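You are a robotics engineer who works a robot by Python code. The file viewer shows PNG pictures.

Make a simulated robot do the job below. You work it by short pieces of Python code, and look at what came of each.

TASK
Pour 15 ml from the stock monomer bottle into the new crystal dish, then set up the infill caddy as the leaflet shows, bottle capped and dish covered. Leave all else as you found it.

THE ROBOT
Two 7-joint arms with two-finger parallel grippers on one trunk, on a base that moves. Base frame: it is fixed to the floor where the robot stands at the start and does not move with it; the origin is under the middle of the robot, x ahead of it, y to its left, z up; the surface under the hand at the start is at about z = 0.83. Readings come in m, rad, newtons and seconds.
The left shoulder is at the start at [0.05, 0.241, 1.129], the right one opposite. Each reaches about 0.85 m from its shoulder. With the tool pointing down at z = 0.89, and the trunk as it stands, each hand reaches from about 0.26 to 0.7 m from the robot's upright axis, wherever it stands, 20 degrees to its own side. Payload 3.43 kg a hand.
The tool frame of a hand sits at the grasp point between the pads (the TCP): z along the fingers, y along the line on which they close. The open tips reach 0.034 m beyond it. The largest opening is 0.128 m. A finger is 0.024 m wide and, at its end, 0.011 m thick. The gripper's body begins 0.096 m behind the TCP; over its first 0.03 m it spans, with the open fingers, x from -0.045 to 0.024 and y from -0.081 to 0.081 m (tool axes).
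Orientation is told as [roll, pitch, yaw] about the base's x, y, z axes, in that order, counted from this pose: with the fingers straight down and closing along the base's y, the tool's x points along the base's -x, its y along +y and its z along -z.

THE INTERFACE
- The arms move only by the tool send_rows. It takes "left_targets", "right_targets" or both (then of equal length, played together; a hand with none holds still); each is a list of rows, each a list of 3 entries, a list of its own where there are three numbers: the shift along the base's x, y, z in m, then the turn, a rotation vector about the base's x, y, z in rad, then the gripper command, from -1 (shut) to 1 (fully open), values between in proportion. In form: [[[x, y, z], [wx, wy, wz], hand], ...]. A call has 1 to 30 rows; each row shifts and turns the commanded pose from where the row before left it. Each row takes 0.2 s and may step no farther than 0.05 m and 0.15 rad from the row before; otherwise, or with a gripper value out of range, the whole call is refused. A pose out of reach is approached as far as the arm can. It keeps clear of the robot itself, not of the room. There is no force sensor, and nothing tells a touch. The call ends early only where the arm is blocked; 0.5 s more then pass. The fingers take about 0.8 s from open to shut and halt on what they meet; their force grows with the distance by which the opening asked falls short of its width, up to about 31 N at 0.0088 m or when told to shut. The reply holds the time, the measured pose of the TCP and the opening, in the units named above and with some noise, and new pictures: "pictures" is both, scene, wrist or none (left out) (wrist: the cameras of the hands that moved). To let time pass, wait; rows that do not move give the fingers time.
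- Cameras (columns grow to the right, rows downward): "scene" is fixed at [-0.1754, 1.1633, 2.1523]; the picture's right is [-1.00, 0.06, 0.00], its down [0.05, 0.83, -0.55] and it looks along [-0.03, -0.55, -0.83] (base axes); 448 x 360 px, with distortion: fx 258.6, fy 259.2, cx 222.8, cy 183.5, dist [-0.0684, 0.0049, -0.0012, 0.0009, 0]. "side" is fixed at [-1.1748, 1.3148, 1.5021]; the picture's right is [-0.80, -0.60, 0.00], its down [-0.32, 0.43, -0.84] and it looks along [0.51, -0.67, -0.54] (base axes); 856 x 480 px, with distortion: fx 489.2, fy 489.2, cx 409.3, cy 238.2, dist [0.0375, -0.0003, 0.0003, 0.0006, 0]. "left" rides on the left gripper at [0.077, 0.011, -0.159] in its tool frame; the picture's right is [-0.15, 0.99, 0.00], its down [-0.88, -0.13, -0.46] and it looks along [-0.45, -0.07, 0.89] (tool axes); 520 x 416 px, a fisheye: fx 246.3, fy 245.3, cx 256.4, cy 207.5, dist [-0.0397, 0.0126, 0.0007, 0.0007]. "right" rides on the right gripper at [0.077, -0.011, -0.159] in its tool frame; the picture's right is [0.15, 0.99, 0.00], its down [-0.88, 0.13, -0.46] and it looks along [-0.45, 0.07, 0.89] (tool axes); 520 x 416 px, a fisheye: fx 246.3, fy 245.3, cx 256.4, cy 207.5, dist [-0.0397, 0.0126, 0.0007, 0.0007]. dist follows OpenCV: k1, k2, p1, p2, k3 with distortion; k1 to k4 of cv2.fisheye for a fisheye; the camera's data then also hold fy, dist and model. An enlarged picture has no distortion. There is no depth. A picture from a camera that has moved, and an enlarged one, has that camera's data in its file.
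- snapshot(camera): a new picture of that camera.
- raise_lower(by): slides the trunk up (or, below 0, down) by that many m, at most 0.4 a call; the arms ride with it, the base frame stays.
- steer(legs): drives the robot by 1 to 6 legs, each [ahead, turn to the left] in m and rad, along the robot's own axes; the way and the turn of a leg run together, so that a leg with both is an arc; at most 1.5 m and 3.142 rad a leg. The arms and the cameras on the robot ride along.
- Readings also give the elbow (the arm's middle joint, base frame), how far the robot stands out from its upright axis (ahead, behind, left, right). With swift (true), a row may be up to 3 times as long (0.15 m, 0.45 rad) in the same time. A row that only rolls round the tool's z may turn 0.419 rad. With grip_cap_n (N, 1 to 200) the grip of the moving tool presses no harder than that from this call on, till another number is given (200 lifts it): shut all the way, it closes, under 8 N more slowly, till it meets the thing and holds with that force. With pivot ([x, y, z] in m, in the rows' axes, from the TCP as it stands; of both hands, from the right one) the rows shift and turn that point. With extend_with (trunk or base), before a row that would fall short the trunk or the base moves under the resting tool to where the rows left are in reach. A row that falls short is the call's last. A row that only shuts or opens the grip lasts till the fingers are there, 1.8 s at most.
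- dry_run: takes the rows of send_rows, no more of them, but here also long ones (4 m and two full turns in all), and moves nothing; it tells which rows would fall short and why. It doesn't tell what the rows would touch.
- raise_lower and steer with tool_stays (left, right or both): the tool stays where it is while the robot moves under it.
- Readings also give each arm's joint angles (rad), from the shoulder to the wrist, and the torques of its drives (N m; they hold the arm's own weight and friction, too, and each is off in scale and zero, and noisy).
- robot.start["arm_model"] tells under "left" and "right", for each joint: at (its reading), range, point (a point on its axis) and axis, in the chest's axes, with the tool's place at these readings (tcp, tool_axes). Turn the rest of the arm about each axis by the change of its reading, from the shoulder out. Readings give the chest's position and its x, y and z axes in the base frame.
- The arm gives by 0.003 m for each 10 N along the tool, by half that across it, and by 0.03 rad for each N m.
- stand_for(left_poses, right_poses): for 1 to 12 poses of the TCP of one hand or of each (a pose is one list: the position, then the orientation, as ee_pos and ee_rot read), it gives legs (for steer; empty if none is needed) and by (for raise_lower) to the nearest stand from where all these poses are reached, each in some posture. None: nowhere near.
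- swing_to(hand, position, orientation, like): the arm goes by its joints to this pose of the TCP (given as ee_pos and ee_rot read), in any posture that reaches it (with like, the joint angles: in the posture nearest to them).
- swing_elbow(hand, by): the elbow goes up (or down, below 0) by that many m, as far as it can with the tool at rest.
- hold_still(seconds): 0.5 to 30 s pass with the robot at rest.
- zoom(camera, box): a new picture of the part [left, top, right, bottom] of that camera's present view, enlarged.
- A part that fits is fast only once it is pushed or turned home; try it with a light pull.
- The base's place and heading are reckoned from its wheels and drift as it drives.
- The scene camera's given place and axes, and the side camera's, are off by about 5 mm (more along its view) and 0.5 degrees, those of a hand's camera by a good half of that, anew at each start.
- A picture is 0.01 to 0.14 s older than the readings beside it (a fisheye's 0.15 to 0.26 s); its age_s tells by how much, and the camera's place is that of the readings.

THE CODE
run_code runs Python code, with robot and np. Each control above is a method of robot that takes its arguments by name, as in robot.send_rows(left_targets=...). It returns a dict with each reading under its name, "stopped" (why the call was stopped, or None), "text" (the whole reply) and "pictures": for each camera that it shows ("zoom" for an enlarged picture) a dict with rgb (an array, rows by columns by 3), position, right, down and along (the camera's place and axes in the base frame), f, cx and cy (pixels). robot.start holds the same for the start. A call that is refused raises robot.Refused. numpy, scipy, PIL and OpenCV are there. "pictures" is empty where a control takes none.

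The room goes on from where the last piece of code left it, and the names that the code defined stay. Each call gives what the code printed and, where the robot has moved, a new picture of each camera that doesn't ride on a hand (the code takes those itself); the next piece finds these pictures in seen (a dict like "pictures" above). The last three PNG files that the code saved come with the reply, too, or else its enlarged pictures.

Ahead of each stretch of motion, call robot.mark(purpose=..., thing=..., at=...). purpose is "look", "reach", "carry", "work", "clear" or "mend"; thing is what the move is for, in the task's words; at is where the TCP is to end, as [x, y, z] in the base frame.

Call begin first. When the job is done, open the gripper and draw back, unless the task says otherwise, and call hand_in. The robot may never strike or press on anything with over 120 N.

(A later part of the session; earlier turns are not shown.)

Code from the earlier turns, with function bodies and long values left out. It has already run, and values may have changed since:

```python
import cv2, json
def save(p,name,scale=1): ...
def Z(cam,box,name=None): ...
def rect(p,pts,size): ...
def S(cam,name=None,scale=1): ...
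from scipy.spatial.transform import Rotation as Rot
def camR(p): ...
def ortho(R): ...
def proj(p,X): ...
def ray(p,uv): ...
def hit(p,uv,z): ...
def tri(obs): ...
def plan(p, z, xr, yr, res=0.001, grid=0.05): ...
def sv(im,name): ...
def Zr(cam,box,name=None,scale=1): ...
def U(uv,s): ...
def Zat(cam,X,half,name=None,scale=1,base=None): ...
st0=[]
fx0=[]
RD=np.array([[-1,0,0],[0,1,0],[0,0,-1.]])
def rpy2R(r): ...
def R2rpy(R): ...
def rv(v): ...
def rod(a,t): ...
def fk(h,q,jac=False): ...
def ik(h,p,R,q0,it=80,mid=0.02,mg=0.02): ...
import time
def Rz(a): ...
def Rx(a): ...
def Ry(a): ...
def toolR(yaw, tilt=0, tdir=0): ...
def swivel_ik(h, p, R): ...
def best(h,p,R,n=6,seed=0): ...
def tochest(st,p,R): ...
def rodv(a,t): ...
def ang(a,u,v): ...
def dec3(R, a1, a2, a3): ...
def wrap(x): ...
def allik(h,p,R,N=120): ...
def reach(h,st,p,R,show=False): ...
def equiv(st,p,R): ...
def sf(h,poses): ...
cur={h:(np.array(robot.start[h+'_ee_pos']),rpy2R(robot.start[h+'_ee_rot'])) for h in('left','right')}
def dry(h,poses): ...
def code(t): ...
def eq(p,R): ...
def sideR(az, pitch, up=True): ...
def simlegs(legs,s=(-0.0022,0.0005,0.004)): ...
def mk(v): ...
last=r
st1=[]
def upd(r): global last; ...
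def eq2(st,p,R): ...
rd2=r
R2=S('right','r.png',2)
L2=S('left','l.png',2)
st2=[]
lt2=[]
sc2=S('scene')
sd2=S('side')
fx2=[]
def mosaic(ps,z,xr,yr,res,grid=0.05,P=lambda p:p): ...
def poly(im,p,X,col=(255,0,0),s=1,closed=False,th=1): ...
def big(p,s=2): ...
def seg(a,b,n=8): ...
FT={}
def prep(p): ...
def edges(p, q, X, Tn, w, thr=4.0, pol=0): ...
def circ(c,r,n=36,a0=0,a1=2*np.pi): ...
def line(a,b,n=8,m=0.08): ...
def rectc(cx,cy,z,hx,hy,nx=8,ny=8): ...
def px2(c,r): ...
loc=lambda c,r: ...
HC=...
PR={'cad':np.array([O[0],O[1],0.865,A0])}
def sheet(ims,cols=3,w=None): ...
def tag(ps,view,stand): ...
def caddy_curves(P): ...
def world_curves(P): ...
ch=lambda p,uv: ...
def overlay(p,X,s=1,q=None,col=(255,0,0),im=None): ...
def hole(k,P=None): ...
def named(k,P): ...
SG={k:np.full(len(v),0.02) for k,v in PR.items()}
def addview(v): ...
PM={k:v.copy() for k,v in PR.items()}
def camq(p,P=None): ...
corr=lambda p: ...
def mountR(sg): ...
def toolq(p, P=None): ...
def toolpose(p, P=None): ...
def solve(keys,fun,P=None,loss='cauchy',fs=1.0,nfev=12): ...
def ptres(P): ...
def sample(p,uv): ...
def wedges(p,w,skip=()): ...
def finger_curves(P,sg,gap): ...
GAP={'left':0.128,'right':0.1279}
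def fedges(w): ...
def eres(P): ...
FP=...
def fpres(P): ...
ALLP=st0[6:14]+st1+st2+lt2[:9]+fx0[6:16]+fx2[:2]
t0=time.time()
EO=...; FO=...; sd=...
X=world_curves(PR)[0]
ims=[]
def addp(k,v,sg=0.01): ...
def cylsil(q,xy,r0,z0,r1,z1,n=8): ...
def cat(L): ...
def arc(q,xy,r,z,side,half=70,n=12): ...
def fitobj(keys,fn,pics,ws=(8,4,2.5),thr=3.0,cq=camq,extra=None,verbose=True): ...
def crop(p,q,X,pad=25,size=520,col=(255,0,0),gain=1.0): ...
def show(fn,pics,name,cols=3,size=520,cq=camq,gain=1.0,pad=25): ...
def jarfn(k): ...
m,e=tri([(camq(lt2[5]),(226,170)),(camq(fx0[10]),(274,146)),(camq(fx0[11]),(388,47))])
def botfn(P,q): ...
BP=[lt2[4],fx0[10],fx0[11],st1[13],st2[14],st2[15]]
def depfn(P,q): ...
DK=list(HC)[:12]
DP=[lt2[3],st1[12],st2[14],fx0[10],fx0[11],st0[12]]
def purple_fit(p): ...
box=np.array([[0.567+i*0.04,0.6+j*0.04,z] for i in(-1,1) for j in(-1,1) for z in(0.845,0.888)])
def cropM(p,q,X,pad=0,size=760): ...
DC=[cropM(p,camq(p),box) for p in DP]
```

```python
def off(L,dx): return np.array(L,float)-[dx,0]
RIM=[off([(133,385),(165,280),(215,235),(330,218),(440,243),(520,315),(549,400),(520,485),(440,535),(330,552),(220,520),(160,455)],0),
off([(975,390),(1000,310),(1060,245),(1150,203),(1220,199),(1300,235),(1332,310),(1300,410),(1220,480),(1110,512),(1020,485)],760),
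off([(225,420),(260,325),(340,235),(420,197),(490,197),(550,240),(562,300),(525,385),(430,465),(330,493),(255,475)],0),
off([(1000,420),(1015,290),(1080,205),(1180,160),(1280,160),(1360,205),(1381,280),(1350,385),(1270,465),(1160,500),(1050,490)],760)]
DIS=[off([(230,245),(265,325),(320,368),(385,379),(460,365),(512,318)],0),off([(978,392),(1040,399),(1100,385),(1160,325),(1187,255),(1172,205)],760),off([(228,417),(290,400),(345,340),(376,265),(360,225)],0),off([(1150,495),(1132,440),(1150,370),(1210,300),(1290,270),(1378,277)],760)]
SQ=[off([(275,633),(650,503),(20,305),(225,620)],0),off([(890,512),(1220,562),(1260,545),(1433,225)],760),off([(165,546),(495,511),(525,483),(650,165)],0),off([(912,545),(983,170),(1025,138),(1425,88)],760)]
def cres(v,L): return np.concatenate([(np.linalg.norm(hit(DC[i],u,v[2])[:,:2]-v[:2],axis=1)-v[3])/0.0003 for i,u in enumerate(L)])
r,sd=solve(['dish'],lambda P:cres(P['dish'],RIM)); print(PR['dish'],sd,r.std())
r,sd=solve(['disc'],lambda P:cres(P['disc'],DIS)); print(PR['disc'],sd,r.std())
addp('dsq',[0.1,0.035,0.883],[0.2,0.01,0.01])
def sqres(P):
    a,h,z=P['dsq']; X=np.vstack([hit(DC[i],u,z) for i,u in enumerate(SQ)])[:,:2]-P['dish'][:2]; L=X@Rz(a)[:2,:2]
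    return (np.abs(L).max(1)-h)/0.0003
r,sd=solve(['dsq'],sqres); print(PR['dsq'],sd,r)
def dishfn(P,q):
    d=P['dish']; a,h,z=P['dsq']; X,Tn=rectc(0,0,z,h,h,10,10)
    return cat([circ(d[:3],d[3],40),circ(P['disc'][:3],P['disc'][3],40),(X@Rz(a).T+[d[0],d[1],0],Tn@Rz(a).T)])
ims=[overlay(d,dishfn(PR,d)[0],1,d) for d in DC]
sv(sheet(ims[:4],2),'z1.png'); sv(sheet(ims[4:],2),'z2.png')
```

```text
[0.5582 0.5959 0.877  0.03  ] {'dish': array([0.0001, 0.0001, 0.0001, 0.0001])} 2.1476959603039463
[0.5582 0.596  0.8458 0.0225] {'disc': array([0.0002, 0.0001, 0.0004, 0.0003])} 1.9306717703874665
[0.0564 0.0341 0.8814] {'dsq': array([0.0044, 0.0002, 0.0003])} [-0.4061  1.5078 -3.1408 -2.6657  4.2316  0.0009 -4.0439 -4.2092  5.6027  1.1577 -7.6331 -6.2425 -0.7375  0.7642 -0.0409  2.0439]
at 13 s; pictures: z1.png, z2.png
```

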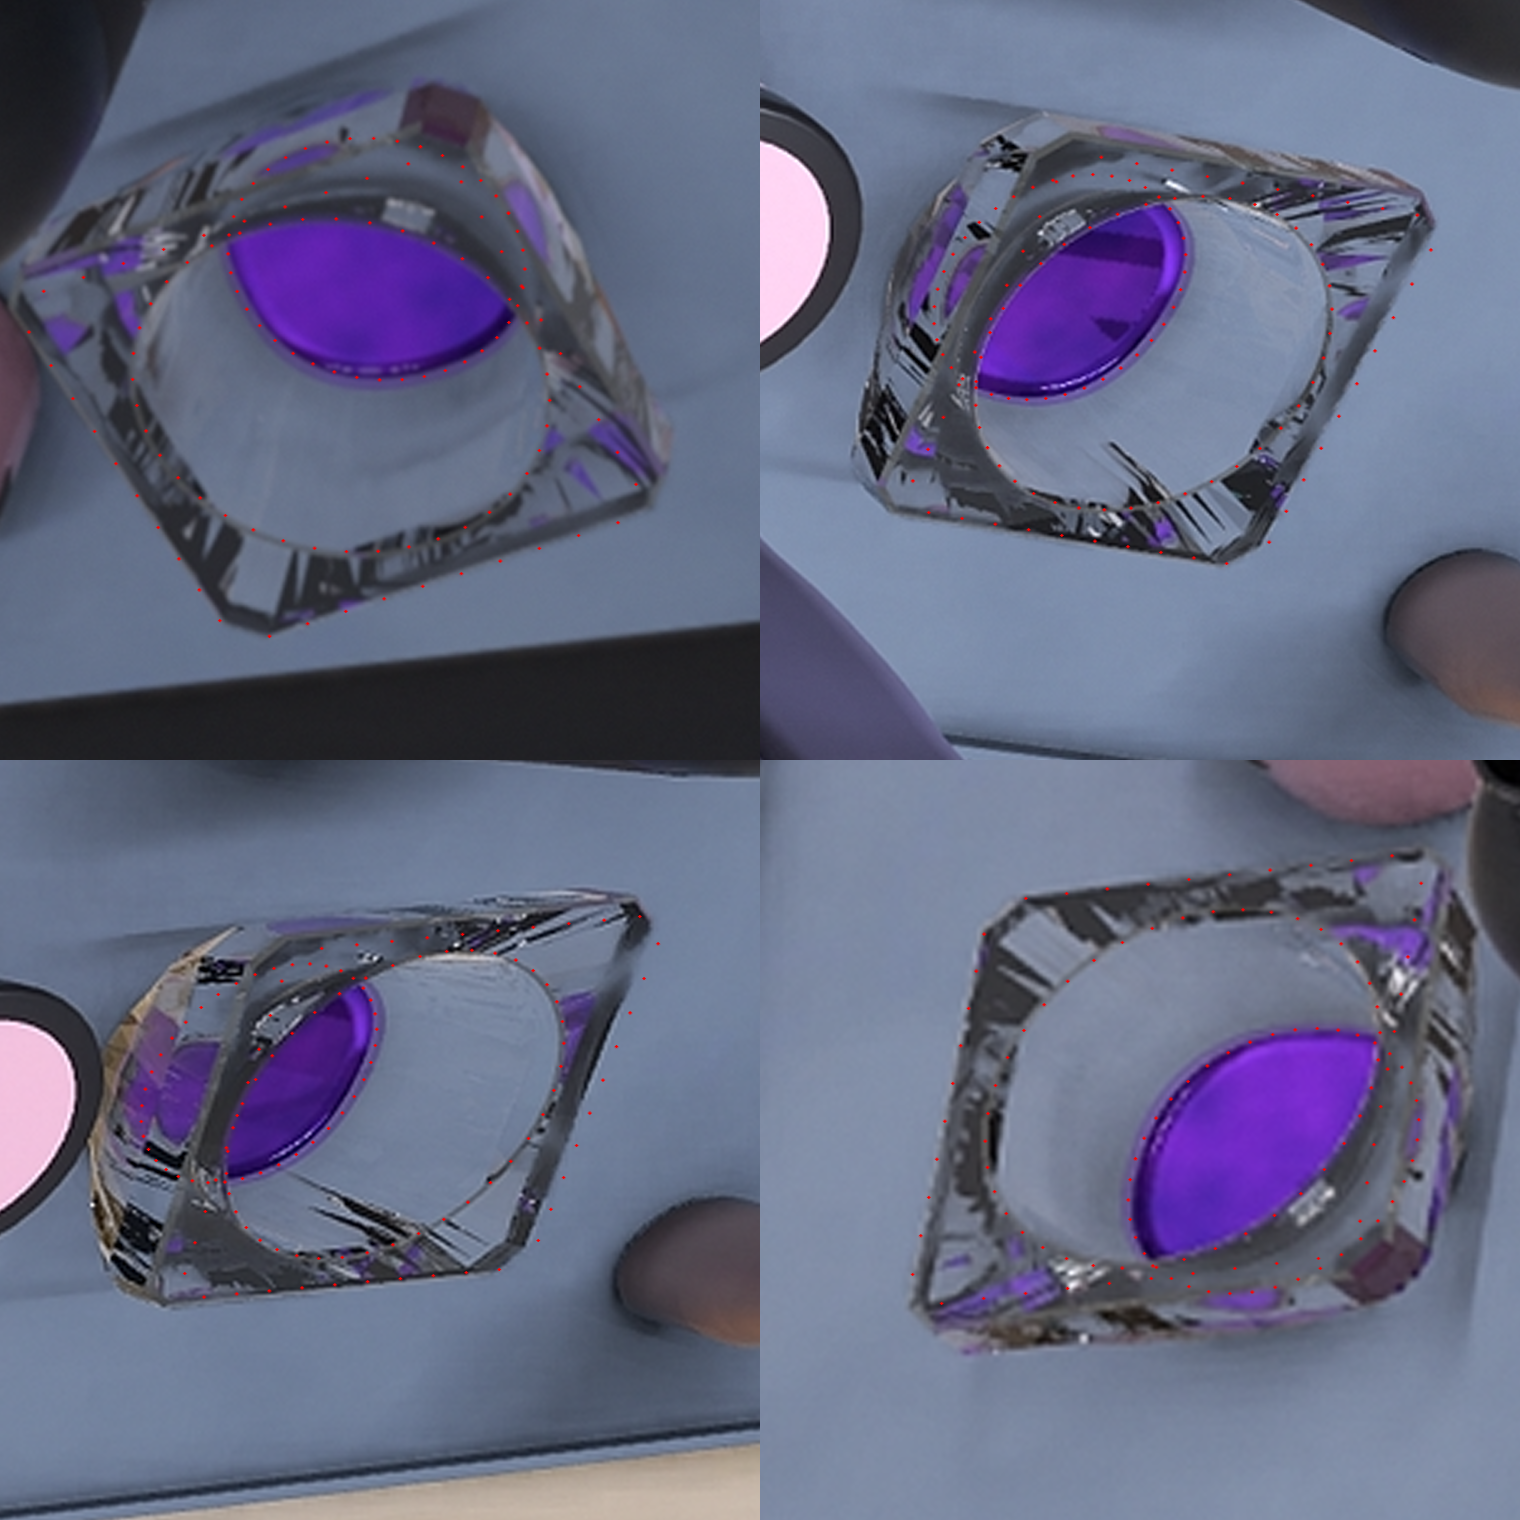

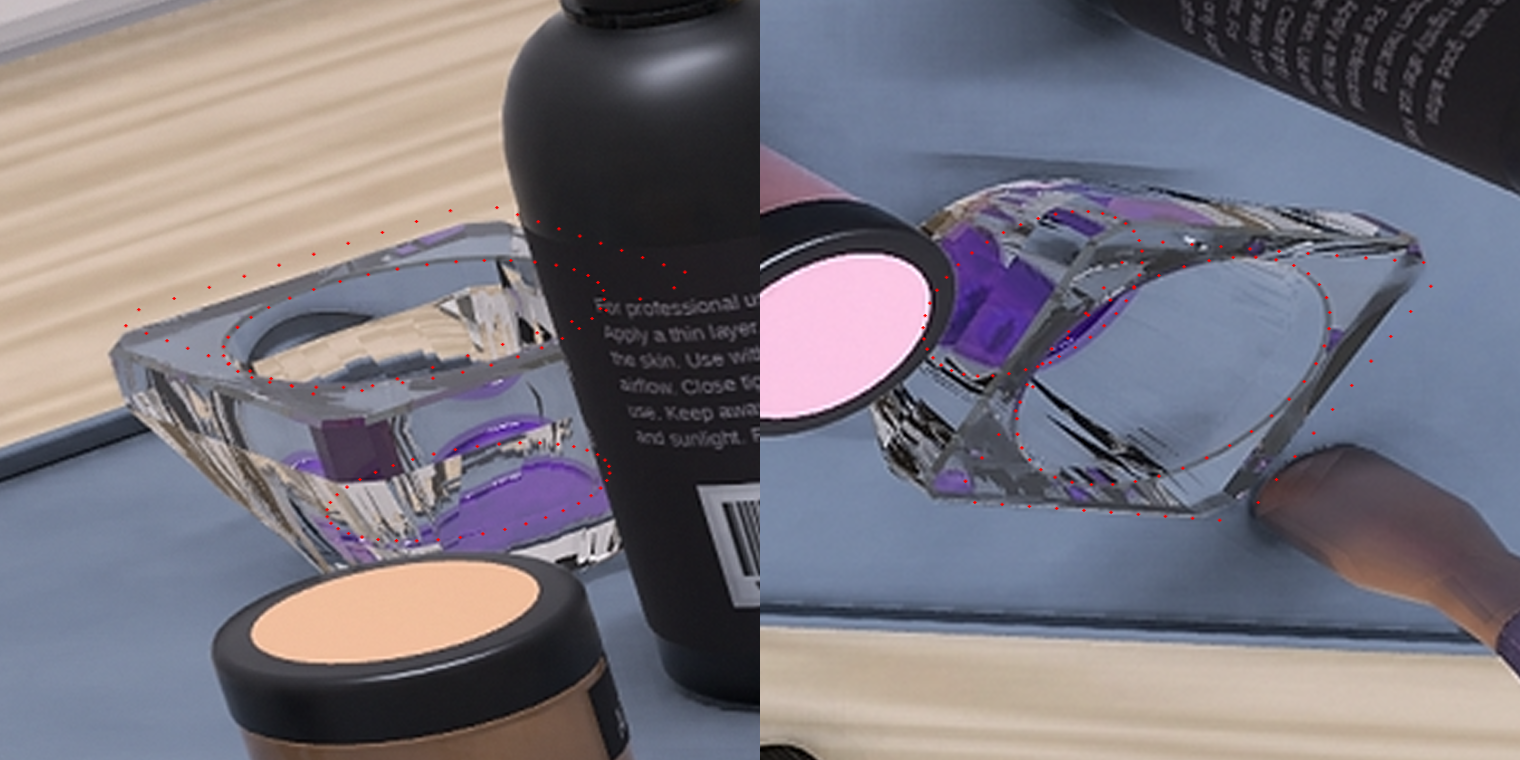

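```python
from scipy.spatial.transform import Slerp
def G(gap): return float(np.clip(2*gap/0.128-1,-1,1))
C2=np.array(rd2['chest position']); Rb2=Rz(-0.1876)
cmd={'left':[C2+Rb2@[0.1705,0.6023,-0.0525],Rb2@RD,1.0],'right':[C2+Rb2@[0.4395,0.0339,-0.0224],Rb2@RD,1.0]}
def W(p=None,R=None,g=None,v=0.045,w=0.14): return dict(p=None if p is None else np.array(p,float),R=R,g=g,v=v,w=w)
def traj(h,wps,win=2.0,start=None):
    p,R,g=start or cmd[h]; Ps=[p];Rs=[R];Gs=[g];Ts=[0.]
    for k in wps:
        p2=p if k['p'] is None else k['p']; R2_=R if k['R'] is None else k['R']; g2=g if k['g'] is None else k['g']
        L=max(np.linalg.norm(p2-p)/k['v'],Rot.from_matrix(R2_@R.T).magnitude()/k['w'],1e-3)
        p,R,g=p2,R2_,g2; Ps.append(p);Rs.append(R);Gs.append(g);Ts.append(Ts[-1]+L)
    Ts=np.array(Ts); Ps=np.array(Ps); n=max(1,int(np.ceil(Ts[-1]+win*0.75))); sl=Slerp(Ts,Rot.from_matrix(np.array(Rs))); out=[]
    for i in range(1,n+1):
        t=i/n*(Ts[-1]+win); ts=np.clip(np.linspace(t-win,t,15),0,Ts[-1])
        out.append([np.array([np.interp(ts,Ts,Ps[:,j]).mean() for j in range(3)]),sl(ts).mean().as_matrix(),float(np.interp(np.clip(t,0,Ts[-1]),Ts,Gs))])
    out[-1]=[Ps[-1].copy(),Rs[-1].copy(),float(Gs[-1])]
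    return out
def torows(h,tr,start=None):
    p,R,g=start or cmd[h]; rows=[]
    for p2,R2_,g2 in tr:
        rows.append([[float(x) for x in p2-p],[float(x) for x in Rot.from_matrix(R2_@R.T).as_rotvec()],float(np.clip(g2,-1,1))]); p,R=p2,R2_
    return rows
def dryt(h,tr):
    if len(tr)>30: tr=[tr[i] for i in np.unique(np.round(np.linspace(0,len(tr)-1,30)).astype(int))]
    return robot.dry_run(**{h+'_targets':torows(h,tr)})['text']
def dryw(h,wps):
    p,R,g=cmd[h]; tr=[]
    for k in wps:
        p=p if k['p'] is None else k['p']; R=R if k['R'] is None else k['R']; tr.append([p,R,g])
    return dryt(h,tr)
LOG=[]
def run(trs,quiet=False,**kw):
    n=max(len(t) for t in trs.values()); trs={h:t+[t[-1]]*(n-len(t)) for h,t in trs.items()}
    parts=int(np.ceil(n/30)); cuts=np.round(np.linspace(0,n,parts+1)).astype(int)
    for a_,b_ in zip(cuts[:-1],cuts[1:]):
        r=robot.send_rows(**{h+'_targets':torows(h,t[a_:b_]) for h,t in trs.items()},**kw); upd(r); LOG.append({k:v for k,v in r.items() if k!='pictures'})
        if r['stopped']:
            print(r['text'])
            for h in trs: cmd[h]=[cur[h][0].copy(),cur[h][1].copy(),trs[h][b_-1][2]]
            raise RuntimeError('stopped: '+str(r['stopped']))
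        for h,t in trs.items(): cmd[h]=list(t[b_-1])
    if not quiet:
        for h in trs: rep(h)
    return r
def rep(h):
    r=last; print('t %.1f %s pos'%(r['t'],h),cur[h][0],'err mm',np.round((cur[h][0]-cmd[h][0])*1000,1),'mrad',np.round(Rot.from_matrix(cur[h][1]@cmd[h][1].T).as_rotvec()*1000,1),'gap',r[h+'_finger_gap'],'\n   q',r[h+'_joint angles'],'tau',r[h+'_joint torques'],'chest z',r['chest position'][2])
def go(left=None,right=None,win=2.0,**kw):
    return run({h:traj(h,w,win) for h,w in(('left',left),('right',right)) if w},**kw)
def grip(h,g,**kw): return run({h:[[cmd[h][0],cmd[h][1],g]]},**kw)
def mark(purpose,thing,at): robot.mark(purpose=purpose,thing=thing,at=[round(float(x),4) for x in at])
ZM=0.8355; BH=PR['bot'][3]-ZM; BXY=PR['bot'][:2].copy(); DXY=PR['dish'][:2].copy()
def dvec(az): return np.array([np.cos(np.radians(az)),np.sin(np.radians(az)),0])
def bottle_tcp(base,az,pitch=30,hg=0.07,short=0.012,up=True):
    R=sideR(az,pitch,up); return np.array(base)+[0,0,hg]-short*R[:,2],R
def lipz(th): return float(np.interp(th,[30,45,60,70,80,90,120],[0.975,0.956,0.932,0.920,0.911,0.905,0.900]))
def pour_tcp(th,az,up=True,back=0.008,hg=0.07,short=0.012,pitch=30):
    d=dvec(az); t=np.radians(th); ax=d*np.sin(t)+np.array([0,0,np.cos(t)]); dn=d*np.cos(t)-np.array([0,0,np.sin(t)])
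    lip=np.r_[DXY,lipz(th)]-back*d; R=sideR(az,pitch+th,up); return lip-0.0116*dn-(BH-hg)*ax-short*R[:,2],R
for up in(True,False):
  for az in(-45,-55,-65):
    pg,Rg=bottle_tcp(np.r_[BXY,ZM],az,up=up); pp,Rp=bottle_tcp(np.r_[hole('bottle')[:2],ZM],az-10,up=up)
    seq=[W(pg-0.10*Rg[:,2],Rg),W(pg),W(pg+[0,0,0.06])]+[W(*pour_tcp(t,az,up)) for t in(40,60,75,85,95,75,40)]+[W(pp+[0,0,0.08],Rp),W(pp)]
    print(up,az,dryw('left',seq)[:260])
```

```text
True -45 every row is in reach
True -55 every row is in reach
True -65 every row is in reach
False -45 every row is in reach
False -55 every row is in reach
False -65 every row is in reach
at 13 s; pictures: scene, side
```

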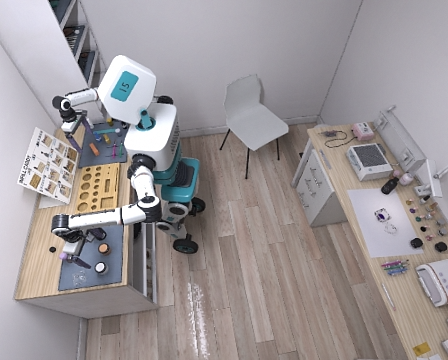

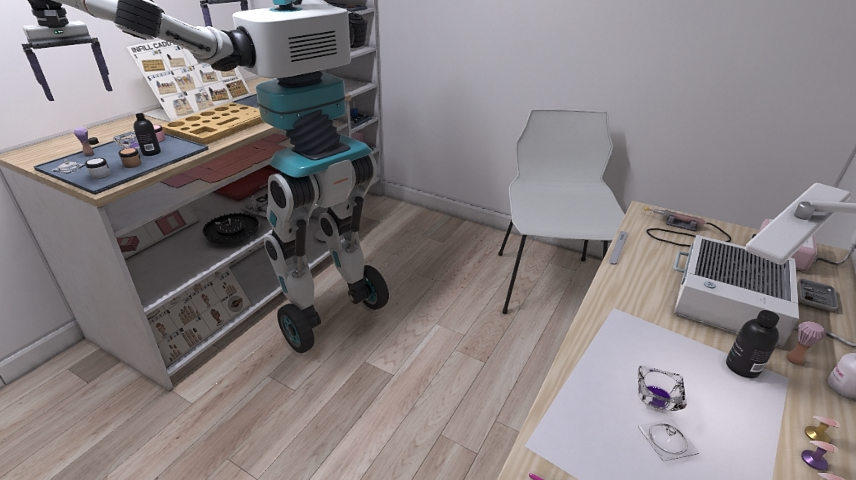

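```python
P,R=toolpose(L2); print(P,R2rpy(R),cmd['left'][0]); print(toolpose(R2)[0],cmd['right'][0])
z=Zr('side',[0,0,200,112]); z['view']=None; z['stand']=None
def planeimg(p,q,O_,e1,e2,r1,r2,res,grid=0.01):
    a_=np.arange(r1[0],r1[1],res); b_=np.arange(r2[0],r2[1],res); Gd=O_+a_[None,:,None]*e1+b_[:,None,None]*e2
    uv=proj(q,Gd).astype(np.float32); im=cv2.remap(p['rgb'].astype(np.uint8),uv[...,0],uv[...,1],cv2.INTER_CUBIC)
    if grid:
        ov=im.copy()
        for x in np.arange(np.ceil(r1[0]/grid)*grid,r1[1],grid):
            c=int(round((x-r1[0])/res)); cv2.line(ov,(c,0),(c,im.shape[0]),(255,255,0),1)
        for y in np.arange(np.ceil(r2[0]/grid)*grid,r2[1],grid):
            c=int(round((y-r2[0])/res)); cv2.line(ov,(0,c),(im.shape[1],c),(255,255,0),1)
        im=cv2.addWeighted(ov,0.3,im,0.7,0)
        for x in np.arange(np.ceil(r1[0]/grid)*grid,r1[1],grid): cv2.putText(im,'%d'%round(x*1000),(int((x-r1[0])/res)+1,10),0,0.33,(255,0,0),1)
        for y in np.arange(np.ceil(r2[0]/grid)*grid,r2[1],grid): cv2.putText(im,'%d'%round(y*1000),(0,int((y-r2[0])/res)-1),0,0.33,(255,0,0),1)
    return im
sv(planeimg(z,camq(z),P+R@[0.012,0,0],-R[:,1],R[:,2],(-0.12,0.12),(-0.17,0.05),0.00025),'z1.png')
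z=Zat('scene',P+[0,0,0.12],40,base=sc2); z['view']=None; z['stand']=None
X=P+np.array([[0.077,0.011,-0.159],[0,0,0],[0,0,-0.236]]+[[x,y,zz] for x in(-0.045,0.024) for y in(-0.081,0.081) for zz in(-0.096,-0.126)])@R.T
sv(overlay(z,X,2.2),'z2.png')
```

```text
[0.3595 0.763  1.1267] [ 0.0007  0.0002 -0.1883] [0.3594 0.762  1.1273]
[0.5172 0.1535 1.1569] [0.5177 0.1534 1.1574]
at 13 s; pictures: z1.png, z2.png
```

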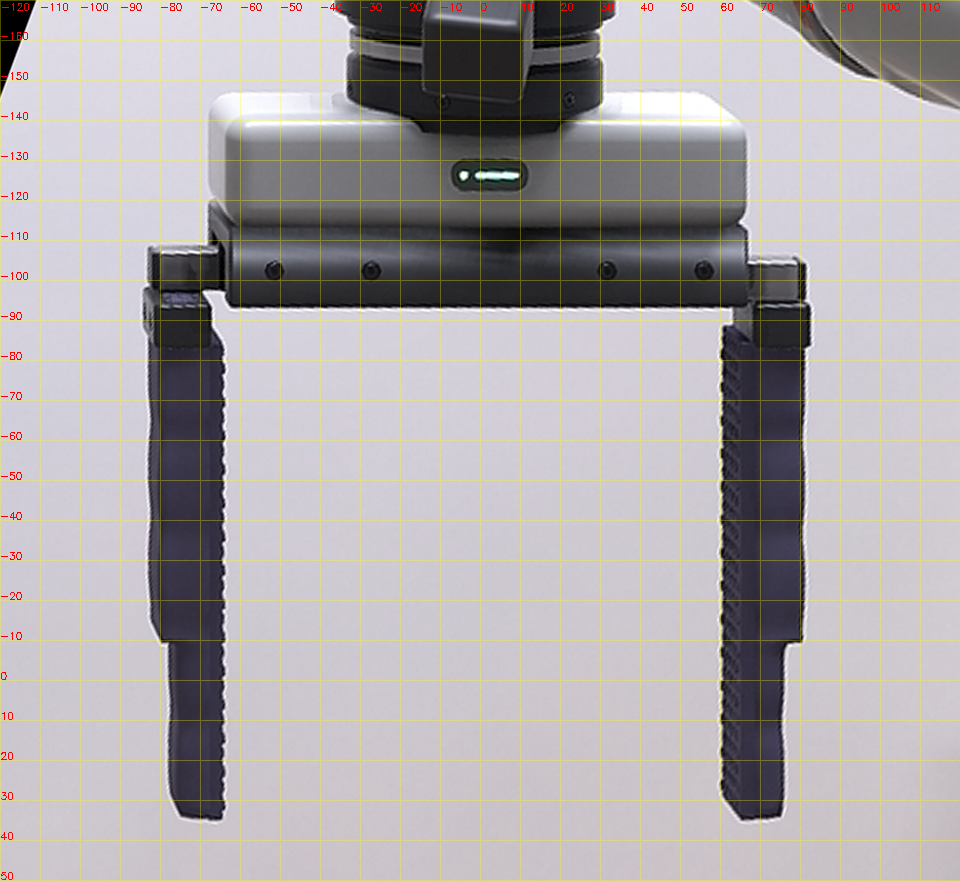

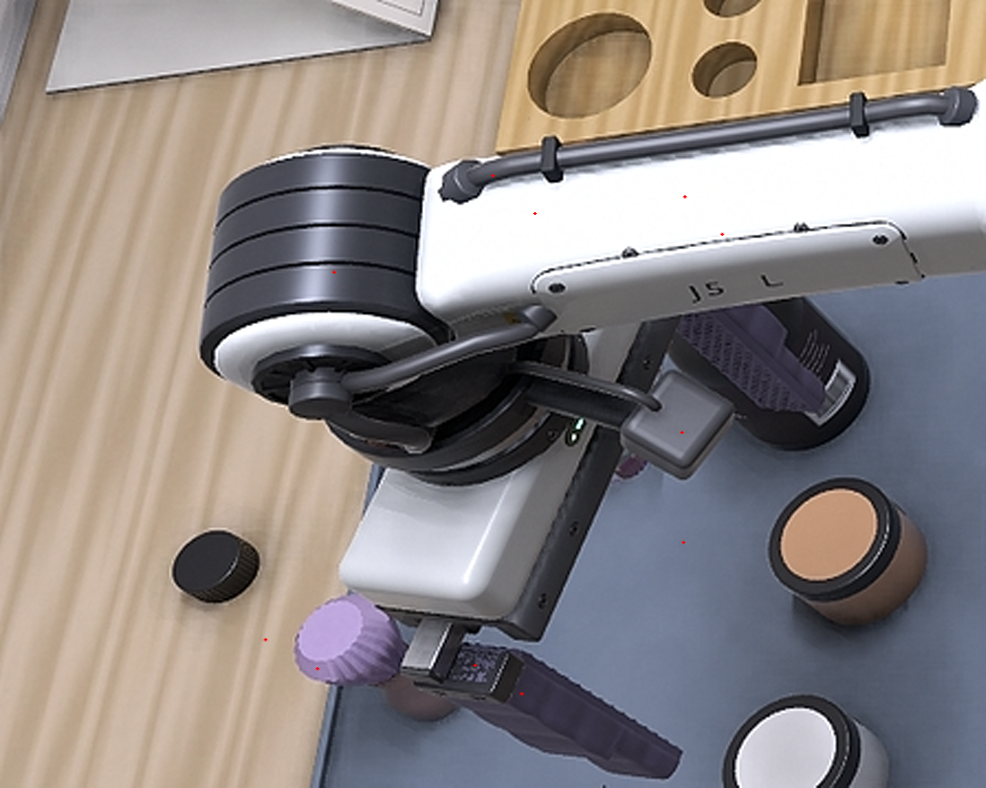

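```python
def boxpts(lo,hi,st=0.006):
    ax=[np.linspace(l,h_,max(2,int(np.ceil((h_-l)/st))+1)) for l,h_ in zip(lo,hi)]; Gd=np.stack(np.meshgrid(*ax,indexing='ij'),-1).reshape(-1,3)
    on=((np.abs(Gd-lo)<1e-9)|(np.abs(Gd-hi)<1e-9)).any(1); return Gd[on]
FING=np.vstack([boxpts(np.array([-0.012,0,-0.01]),np.array([0.012,0.012,0.0345]),0.004),boxpts(np.array([-0.013,0,-0.11]),np.array([0.013,0.0175,-0.01]))])
BODY=np.vstack([boxpts(np.array([-0.045,-0.067,-0.146]),np.array([0.024,0.067,-0.095]),0.01),boxpts(np.array([0.03,-0.028,-0.19]),np.array([0.102,0.028,-0.148]),0.01),boxpts(np.array([-0.045,-0.05,-0.28]),np.array([0.045,0.05,-0.146]),0.015)])
def handpts(g):
    hg=(g+1)*0.032; return np.vstack([FING+[0,hg,0],(FING+[0,hg,0])*[1,-1,1],BODY])
OBS={}
def ocyl(k,xy,*segs): OBS[k]=[('c',np.array(xy[:2],float),r,z0,z1) for r,z0,z1 in segs]
def obox(k,xy,a,hx,hy,z0,z1): OBS[k]=[('b',np.array(xy[:2],float),(a,hx,hy),z0,z1)]
def sdf(X,o):
    t,xy,r,z0,z1=o; d=X[:,:2]-xy
    if t=='c': dh=np.hypot(d[:,0],d[:,1])-r
    elif t=='b':
        L=np.abs(d@Rz(r[0])[:2,:2])-[r[1],r[2]]; dh=np.linalg.norm(np.maximum(L,0),axis=1)+np.minimum(L.max(1),0)
    else:  # leaning leaflet: half space behind a tilted plane, limited sideways
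        L=d@Rz(r[0])[:2,:2]; dh=np.maximum(((X[:,2]-z0)*r[2]-L[:,0])/np.hypot(1,r[2]),np.abs(L[:,1])-r[1])
    dz=np.maximum(z0-X[:,2],X[:,2]-z1); return np.hypot(np.maximum(dh,0),np.maximum(dz,0))+np.minimum(np.maximum(dh,dz),0)
def clear(h,tr,held=None,skip=(),lim=0.02,start=None):
    out={}; p0,R0_,g0=start or cmd[h]
    for i,(p,R,g) in enumerate(tr):
        for f in(0.5,1):
            pp=p0+(p-p0)*f; RR=rv(Rot.from_matrix(R@R0_.T).as_rotvec()*f)@R0_
            for nm,pts in(('hand',handpts(g if f==1 else max(g,g0))),('held',held)):
                if pts is None: continue
                X=pp+pts@RR.T
                for k,os_ in OBS.items():
                    if k in skip or (nm+':'+k) in skip: continue
                    d=min(sdf(X,o).min() for o in os_); kk=nm+':'+k
                    if d<lim and d<out.get(kk,(9,))[0]: out[kk]=(d,i)
        p0,R0_,g0=p,R,g
    return {k:(round(float(d)*1000,1),i) for k,(d,i) in out.items()}
def cylpts(r,z0,z1,n=20,st=0.008):
    return np.vstack([circ((0,0,zz),r,n)[0] for zz in np.linspace(z0,z1,max(2,int((z1-z0)/st)+1))]+[circ((0,0,z0),r/2,8)[0]])
# cap
zc=[fx0[16],fx0[17],st2[17],st0[14]]
m,e=tri([(camq(st2[17]),(718-520+2,1310-1040)),(camq(fx2[8]),(521-448,388-358))]); print(m,e)
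addp('cap',[m[0],m[1],m[2],0.0135,0.8275])
def capfn(P,q):
    x,y,zt,r,zb=P['cap']; xy=np.array([x,y]); return cat([cylsil(q,xy,r,zb+0.001,r,zt-0.002,4),arc(q,xy,r-0.0004,zt-0.0002,'far',70,12),arc(q,xy,r,zb,'near',70,12)])
CPX=[fx0[16],fx0[17],st2[17],st0[14],fx2[8],st2[14]]
fitobj(['cap'],capfn,CPX); show(capfn,CPX,'z1.png',gain=1.4)
# dust brush
m,e=tri([(camq(st0[12]),(1003-520,1411-1040)),(camq(fx2[8]),(611-448,437-358))]); print('dust top',m,e)
DXB=m.copy()
z=Zat('side',m-[0,0,0.045],48,base=sd2); z['view']=None; z['stand']=None; zdust=z; q=camq(z); e1=np.cross(m-q['position'],[0,0,1]); e1/=np.linalg.norm(e1)
sv(planeimg(z,q,np.r_[m[:2],ZM],e1,np.array([0,0,-1.]),(-0.04,0.04),(-0.115,0.015),0.00016),'z2.png')
sv(sheet([big(p,1) for p in(fx0[14],fx0[15],fx0[16],lt2[6])],2),'z3.png')
```

```text
[0.7214 0.6477 0.8427] [0.002094780590941169, 0.002094780590941143]
n 192 med 0.17 inl 0.99
   cap [0.7237 0.6476 0.8443 0.0149 0.8277] [0.0001 0.0001 0.0001 0.0001 0.0001]
dust top [0.6046 0.7137 0.9234] [0.0007749231230292203, 0.0007749231230291101]
at 13 s; pictures: z1.png, z2.png, z3.png
```

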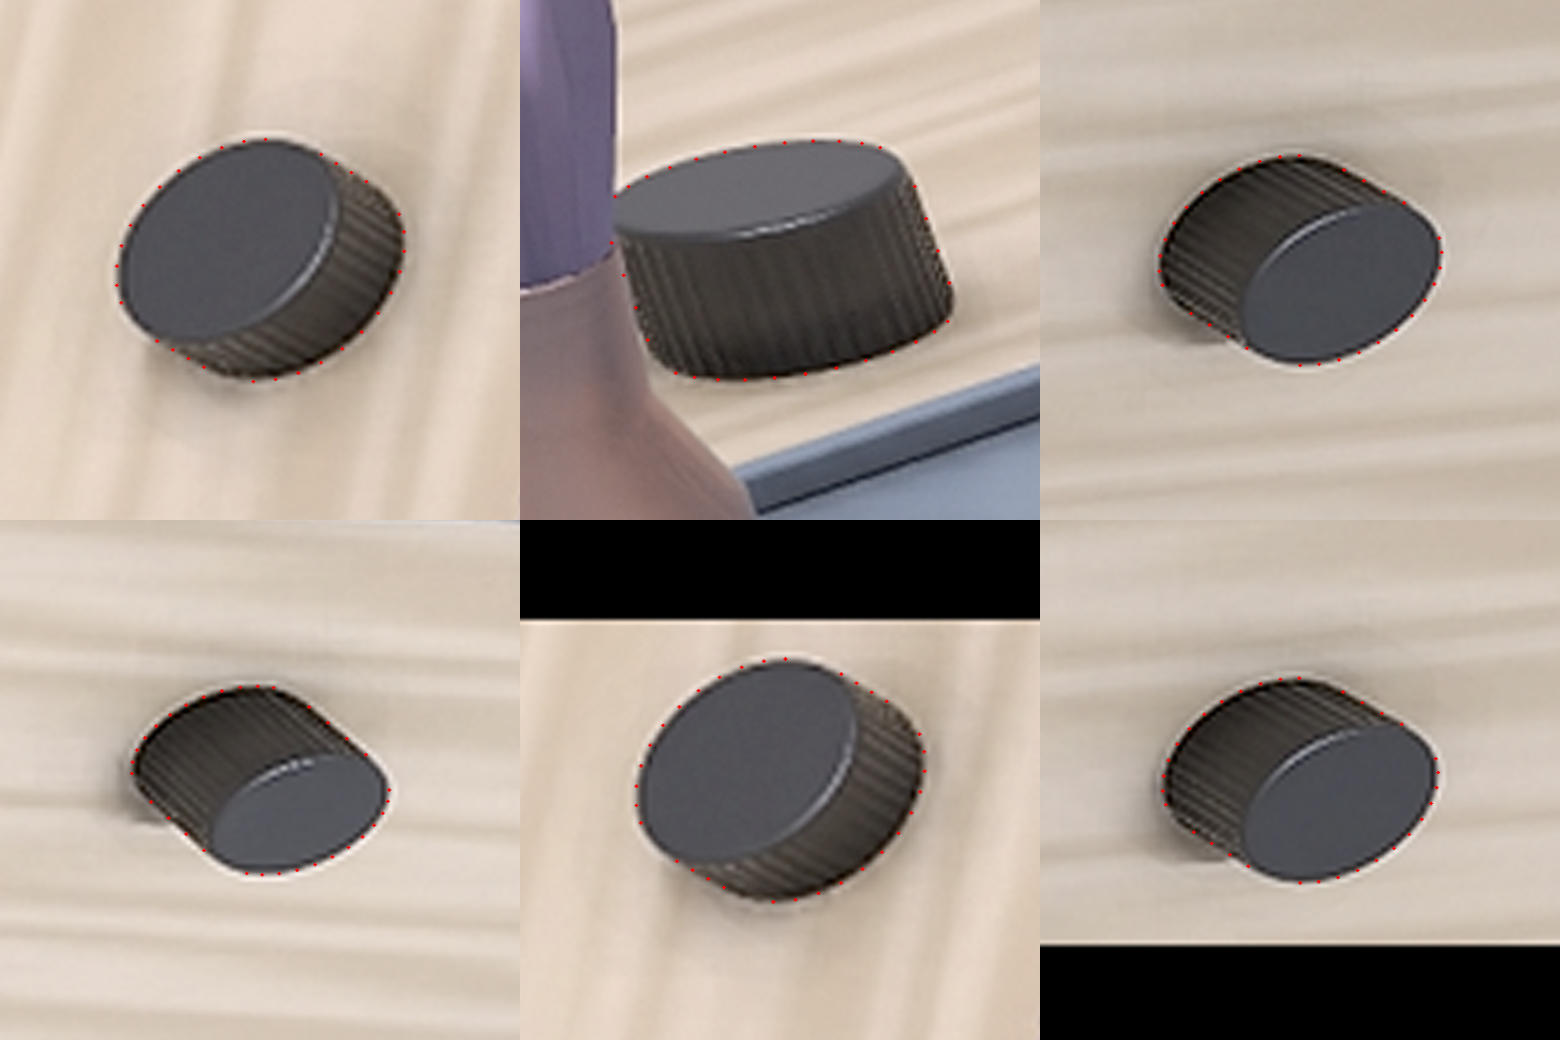

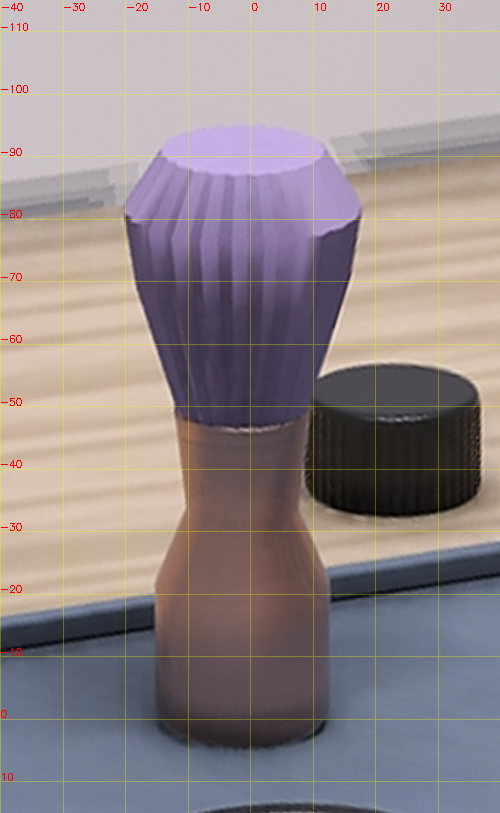

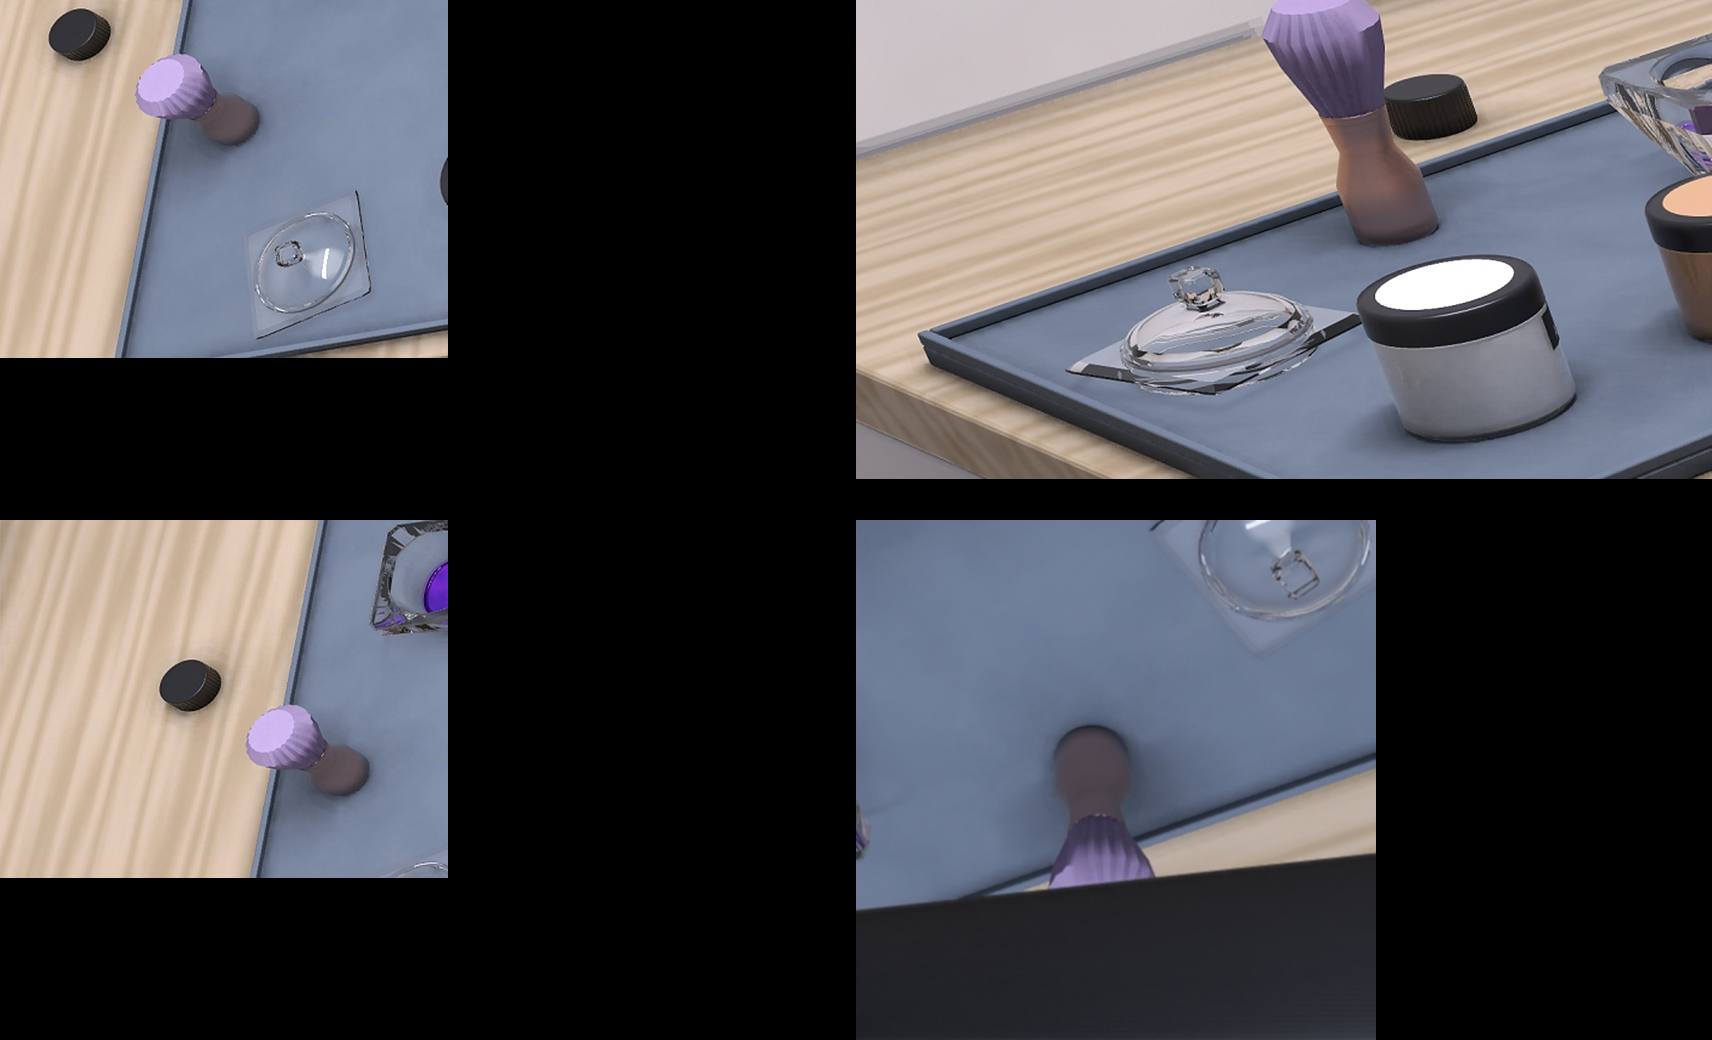

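```python
CA=PR['cad'][3]; ZC=PR['cad'][2]
obox('bench',(0.6,0.27),CA,0.26,0.6,0.5,0.8275); obox('caddy',PR['cad'],CA,0.12,0.17,0.8,ZC)
obox('matL',(0.493,0.665),CA,0.16,0.2,0.8,ZM); obox('matR',(0.566,-0.11),CA,0.16,0.2,0.8,ZM)
for k in('pink','white','peach'): ocyl('j_'+k,PR['j_'+k],(0.0274,ZM,0.883))
def botobs(xy,cap=False): ocyl('bottle',xy,(0.0292,ZM,ZM+0.1),(0.024,ZM,ZM+0.11),(0.015 if cap else 0.0135,ZM,ZM+BH+(0.002 if cap else 0)))
botobs(BXY); obox('dish',DXY,0.056,0.036,0.036,ZM,0.877); ocyl('dust',DXB,(0.014,ZM,ZM+0.06),(0.02,ZM+0.06,ZM+0.092)); ocyl('lid',(0.528,0.806),(0.045,ZM,0.845),(0.009,ZM,0.868)); ocyl('cap',PR['cap'],(0.015,0.82,0.8445))
zl=Zr('scene',[0,115,100,215]); zl['view']=None; zl['stand']=None; zs=Zr('side',[110,20,280,130]); zs['view']=None; zs['stand']=None
save(zl,'z1.png',2); save(zs,'z2.png',1.3)
AZ=-50
pg,Rg=bottle_tcp(np.r_[BXY,ZM],AZ)
pre=pg-0.085*Rg[:,2]
wp=[W(pre-0.03*Rg[:,2]+[0,0,0.03],Rg,G(0.085)),W(pre,v=0.03)]
tr=traj('left',wp); print(len(tr),dryt('left',tr),clear('left',tr,lim=0.04))
tr2=traj('left',[W(pg,v=0.025)],start=tr[-1]); print(clear('left',tr2,start=tr[-1]))
BOT=np.vstack([cylpts(0.029,0,0.093),cylpts(0.025,0.1,0.105),cylpts(0.017,0.11,0.112),cylpts(0.013,0.114,BH)])
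heldB=(BOT+np.r_[BXY,ZM]-pg)@Rg
s0=[pg,Rg,G(0.058)]
tr3=traj('left',[W(pg+[0,0,0.065],v=0.025),W(*pour_tcp(30,AZ),v=0.03,w=0.1)]+[W(*pour_tcp(t,AZ),w=0.08) for t in range(35,105,5)],start=s0); print(len(tr3),clear('left',tr3,heldB,skip=('bottle',),start=s0,lim=0.025))
print([ (t,pour_tcp(t,AZ)[0]) for t in(30,45,60,80,90)],pg)
```

```text
22 every row is in reach {'hand:bottle': (36.9, 21)}
{'hand:bottle': (13.3, 3), 'hand:dish': (10.0, 4)}
25 {'hand:dish': (20.8, 0), 'held:bench': (11.4, 0), 'held:matL': (3.4, 0), 'held:dish': (-1.0, 8), 'held:j_peach': (3.1, 17)}
[(30, array([0.5221, 0.639 , 0.9356])), (45, array([0.5166, 0.6455, 0.9304])), (60, array([0.5136, 0.6491, 0.9219])), (80, array([0.5137, 0.6489, 0.9226])), (90, array([0.5156, 0.6467, 0.927 ]))] [0.4571 0.5898 0.9115]
at 13 s; pictures: scene, side, z1.png, z2.png
```

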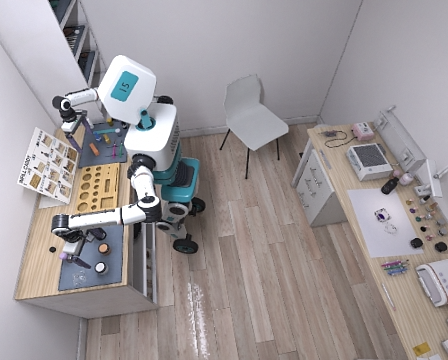

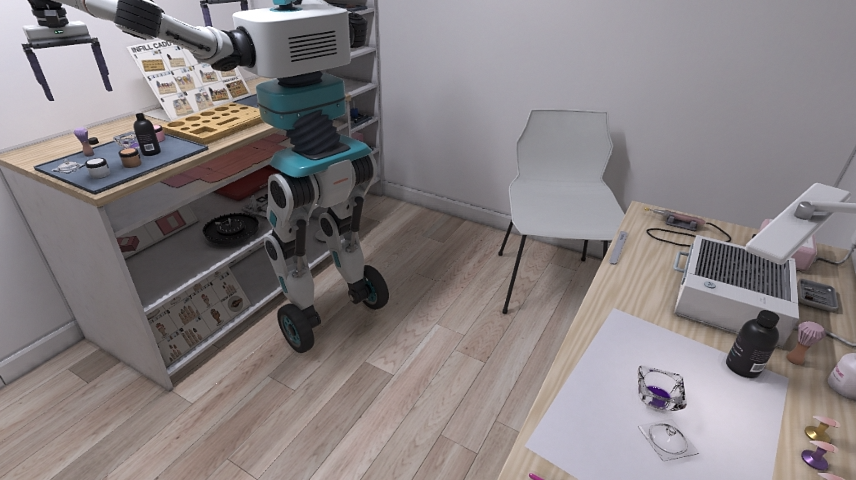

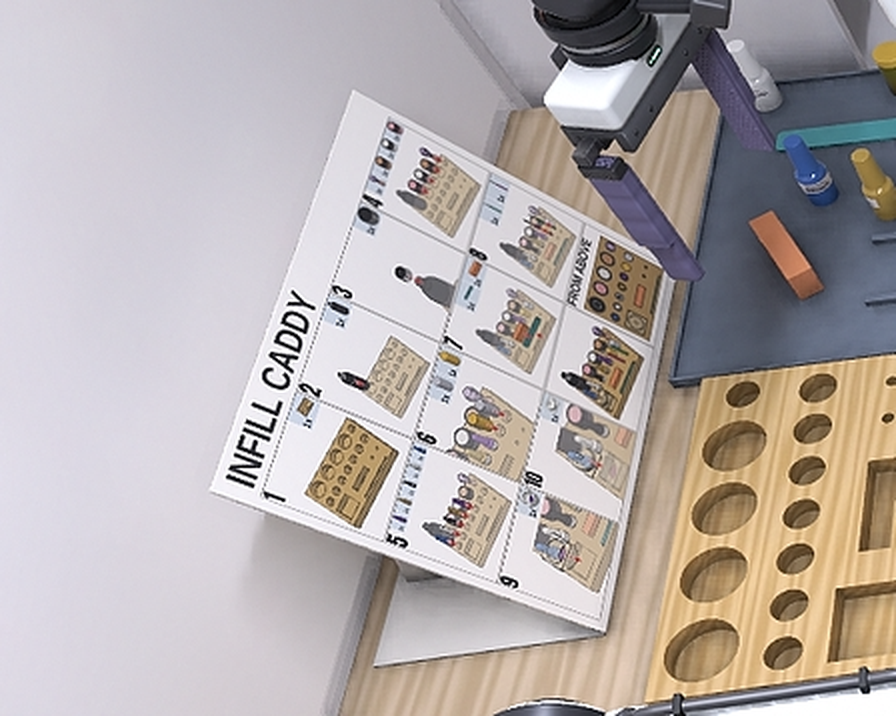

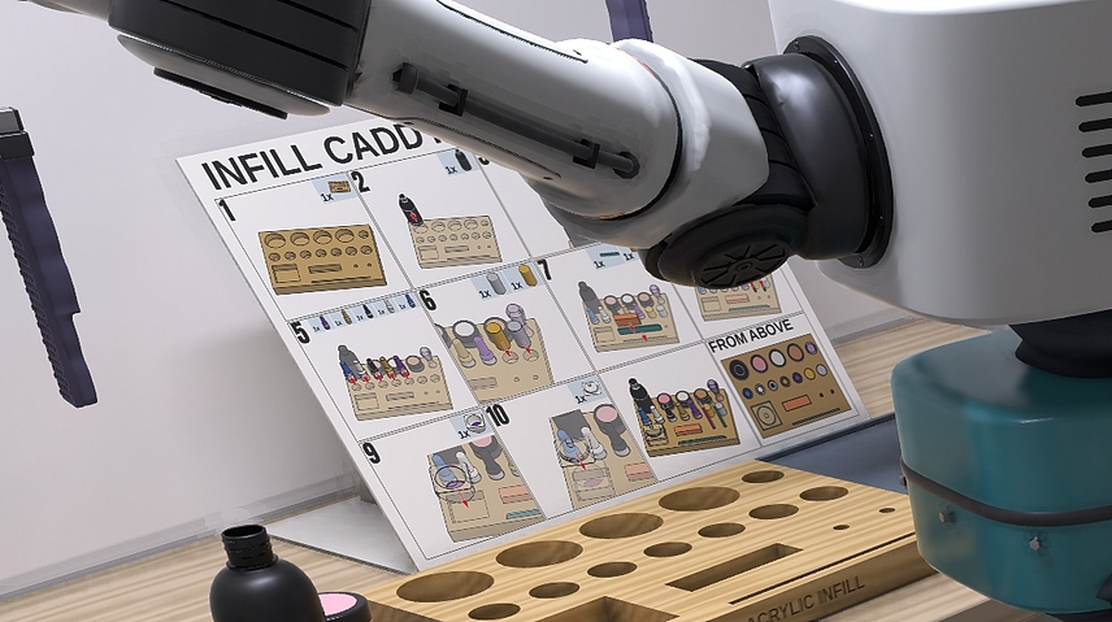

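```python
tl,e1_=tri([(camq(zl),U((209,492),2)),(camq(zs),U((176,159),1.3))]); bl,e2_=tri([(camq(zl),U((606,633),2)),(camq(zs),U((418,571),1.3))]); br=hit(camq(zs),U((868,419),1.3),bl[2]); print(tl,bl,br,e1_,e2_)
a_=np.arctan2((br-bl)[0],-(br-bl)[1]); OBS['leaflet']=[('l',(bl+br)[:2]/2,(a_,np.linalg.norm(br-bl)/2+0.005,np.linalg.norm((tl-bl)[:2])/(tl-bl)[2]),bl[2],tl[2]+0.005)]; print(OBS['leaflet'])
AZP=-58
def lipz(th): return float(np.interp(th,[20,30,40,50,60,70,80,90,120],[1.015,0.993,0.970,0.950,0.933,0.921,0.911,0.904,0.900]))
for t in range(20,110,10):
    p,R=pour_tcp(t,AZP); print(t,p,clear('left',[[p,R,G(0.058)]],heldB,skip=('bottle',),start=[p,R,G(0.058)],lim=0.03))
AZ=-52
pg,Rg=bottle_tcp(np.r_[BXY,ZM],AZ); pre=pg-0.085*Rg[:,2]
tr=traj('left',[W(pre-0.03*Rg[:,2]+[0,0,0.03],Rg,G(0.08)),W(pre,v=0.03)]); print(dryt('left',tr),clear('left',tr,lim=0.04))
mark('reach','stock monomer bottle',pg)
run({'left':tr})
L3=S('left','l.png',2); L3['cam']='left'
```

```text
[0.8505 0.3799 1.0926] [0.6981 0.368  0.8364] [ 0.7356 -0.0462  0.8364] [0.0005565865108841156, 0.0005565865108843458] [0.00052360556022164, 0.0005236055602215496]
[('l', array([0.7169, 0.1609]), (np.float64(0.09027573772484651), np.float64(0.2129640086664583), np.float64(0.5962776536446328)), np.float64(0.8363511155840969), np.float64(1.0976090961694578))]
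20 [0.5324 0.6371 0.9678] {'held:dish': (6.0, 0)}
30 [0.5284 0.6436 0.9536] {'held:dish': (9.0, 0)}
40 [0.5252 0.6487 0.9396] {'held:bench': (28.6, 0), 'held:matL': (20.6, 0), 'held:j_peach': (29.6, 0), 'held:dish': (14.3, 0)}
50 [0.5228 0.6525 0.9294] {'hand:dish': (24.3, 0), 'held:bench': (23.0, 0), 'held:matL': (15.0, 0), 'held:j_peach': (24.1, 0), 'held:dish': (14.9, 0)}
60 [0.5214 0.6548 0.9229] {'hand:dish': (20.5, 0), 'held:bench': (23.4, 0), 'held:matL': (15.4, 0), 'held:j_peach': (22.1, 0), 'held:dish': (13.4, 0)}
70 [0.521  0.6555 0.9218] {'hand:dish': (23.1, 0), 'held:matL': (23.4, 0), 'held:j_peach': (21.6, 0), 'held:dish': (12.0, 0)}
80 [0.5215 0.6546 0.9226] {'hand:dish': (27.0, 0), 'held:j_peach': (24.4, 0), 'held:dish': (10.5, 0)}
90 [0.5231 0.6521 0.926 ] {'held:dish': (11.1, 0)}
100 [0.5256 0.6481 0.9344] {'held:dish': (17.5, 0)}
every row is in reach {'hand:bottle': (35.4, 21)}
t 17.7 left pos [0.4129 0.6501 0.9548] err mm [0.8 2.1 0.8] mrad [-3.1 -0.6  4.4] gap 0.0798 
   q [1.553, 2.316, -1.913, 1.796, 2.648, -1.11, 1.417] tau [-4.42, 1.0, 8.25, 1.06, 0.66, -0.03, -0.01] chest z 1.1797
at 18 s; pictures: scene, side, l.png
```

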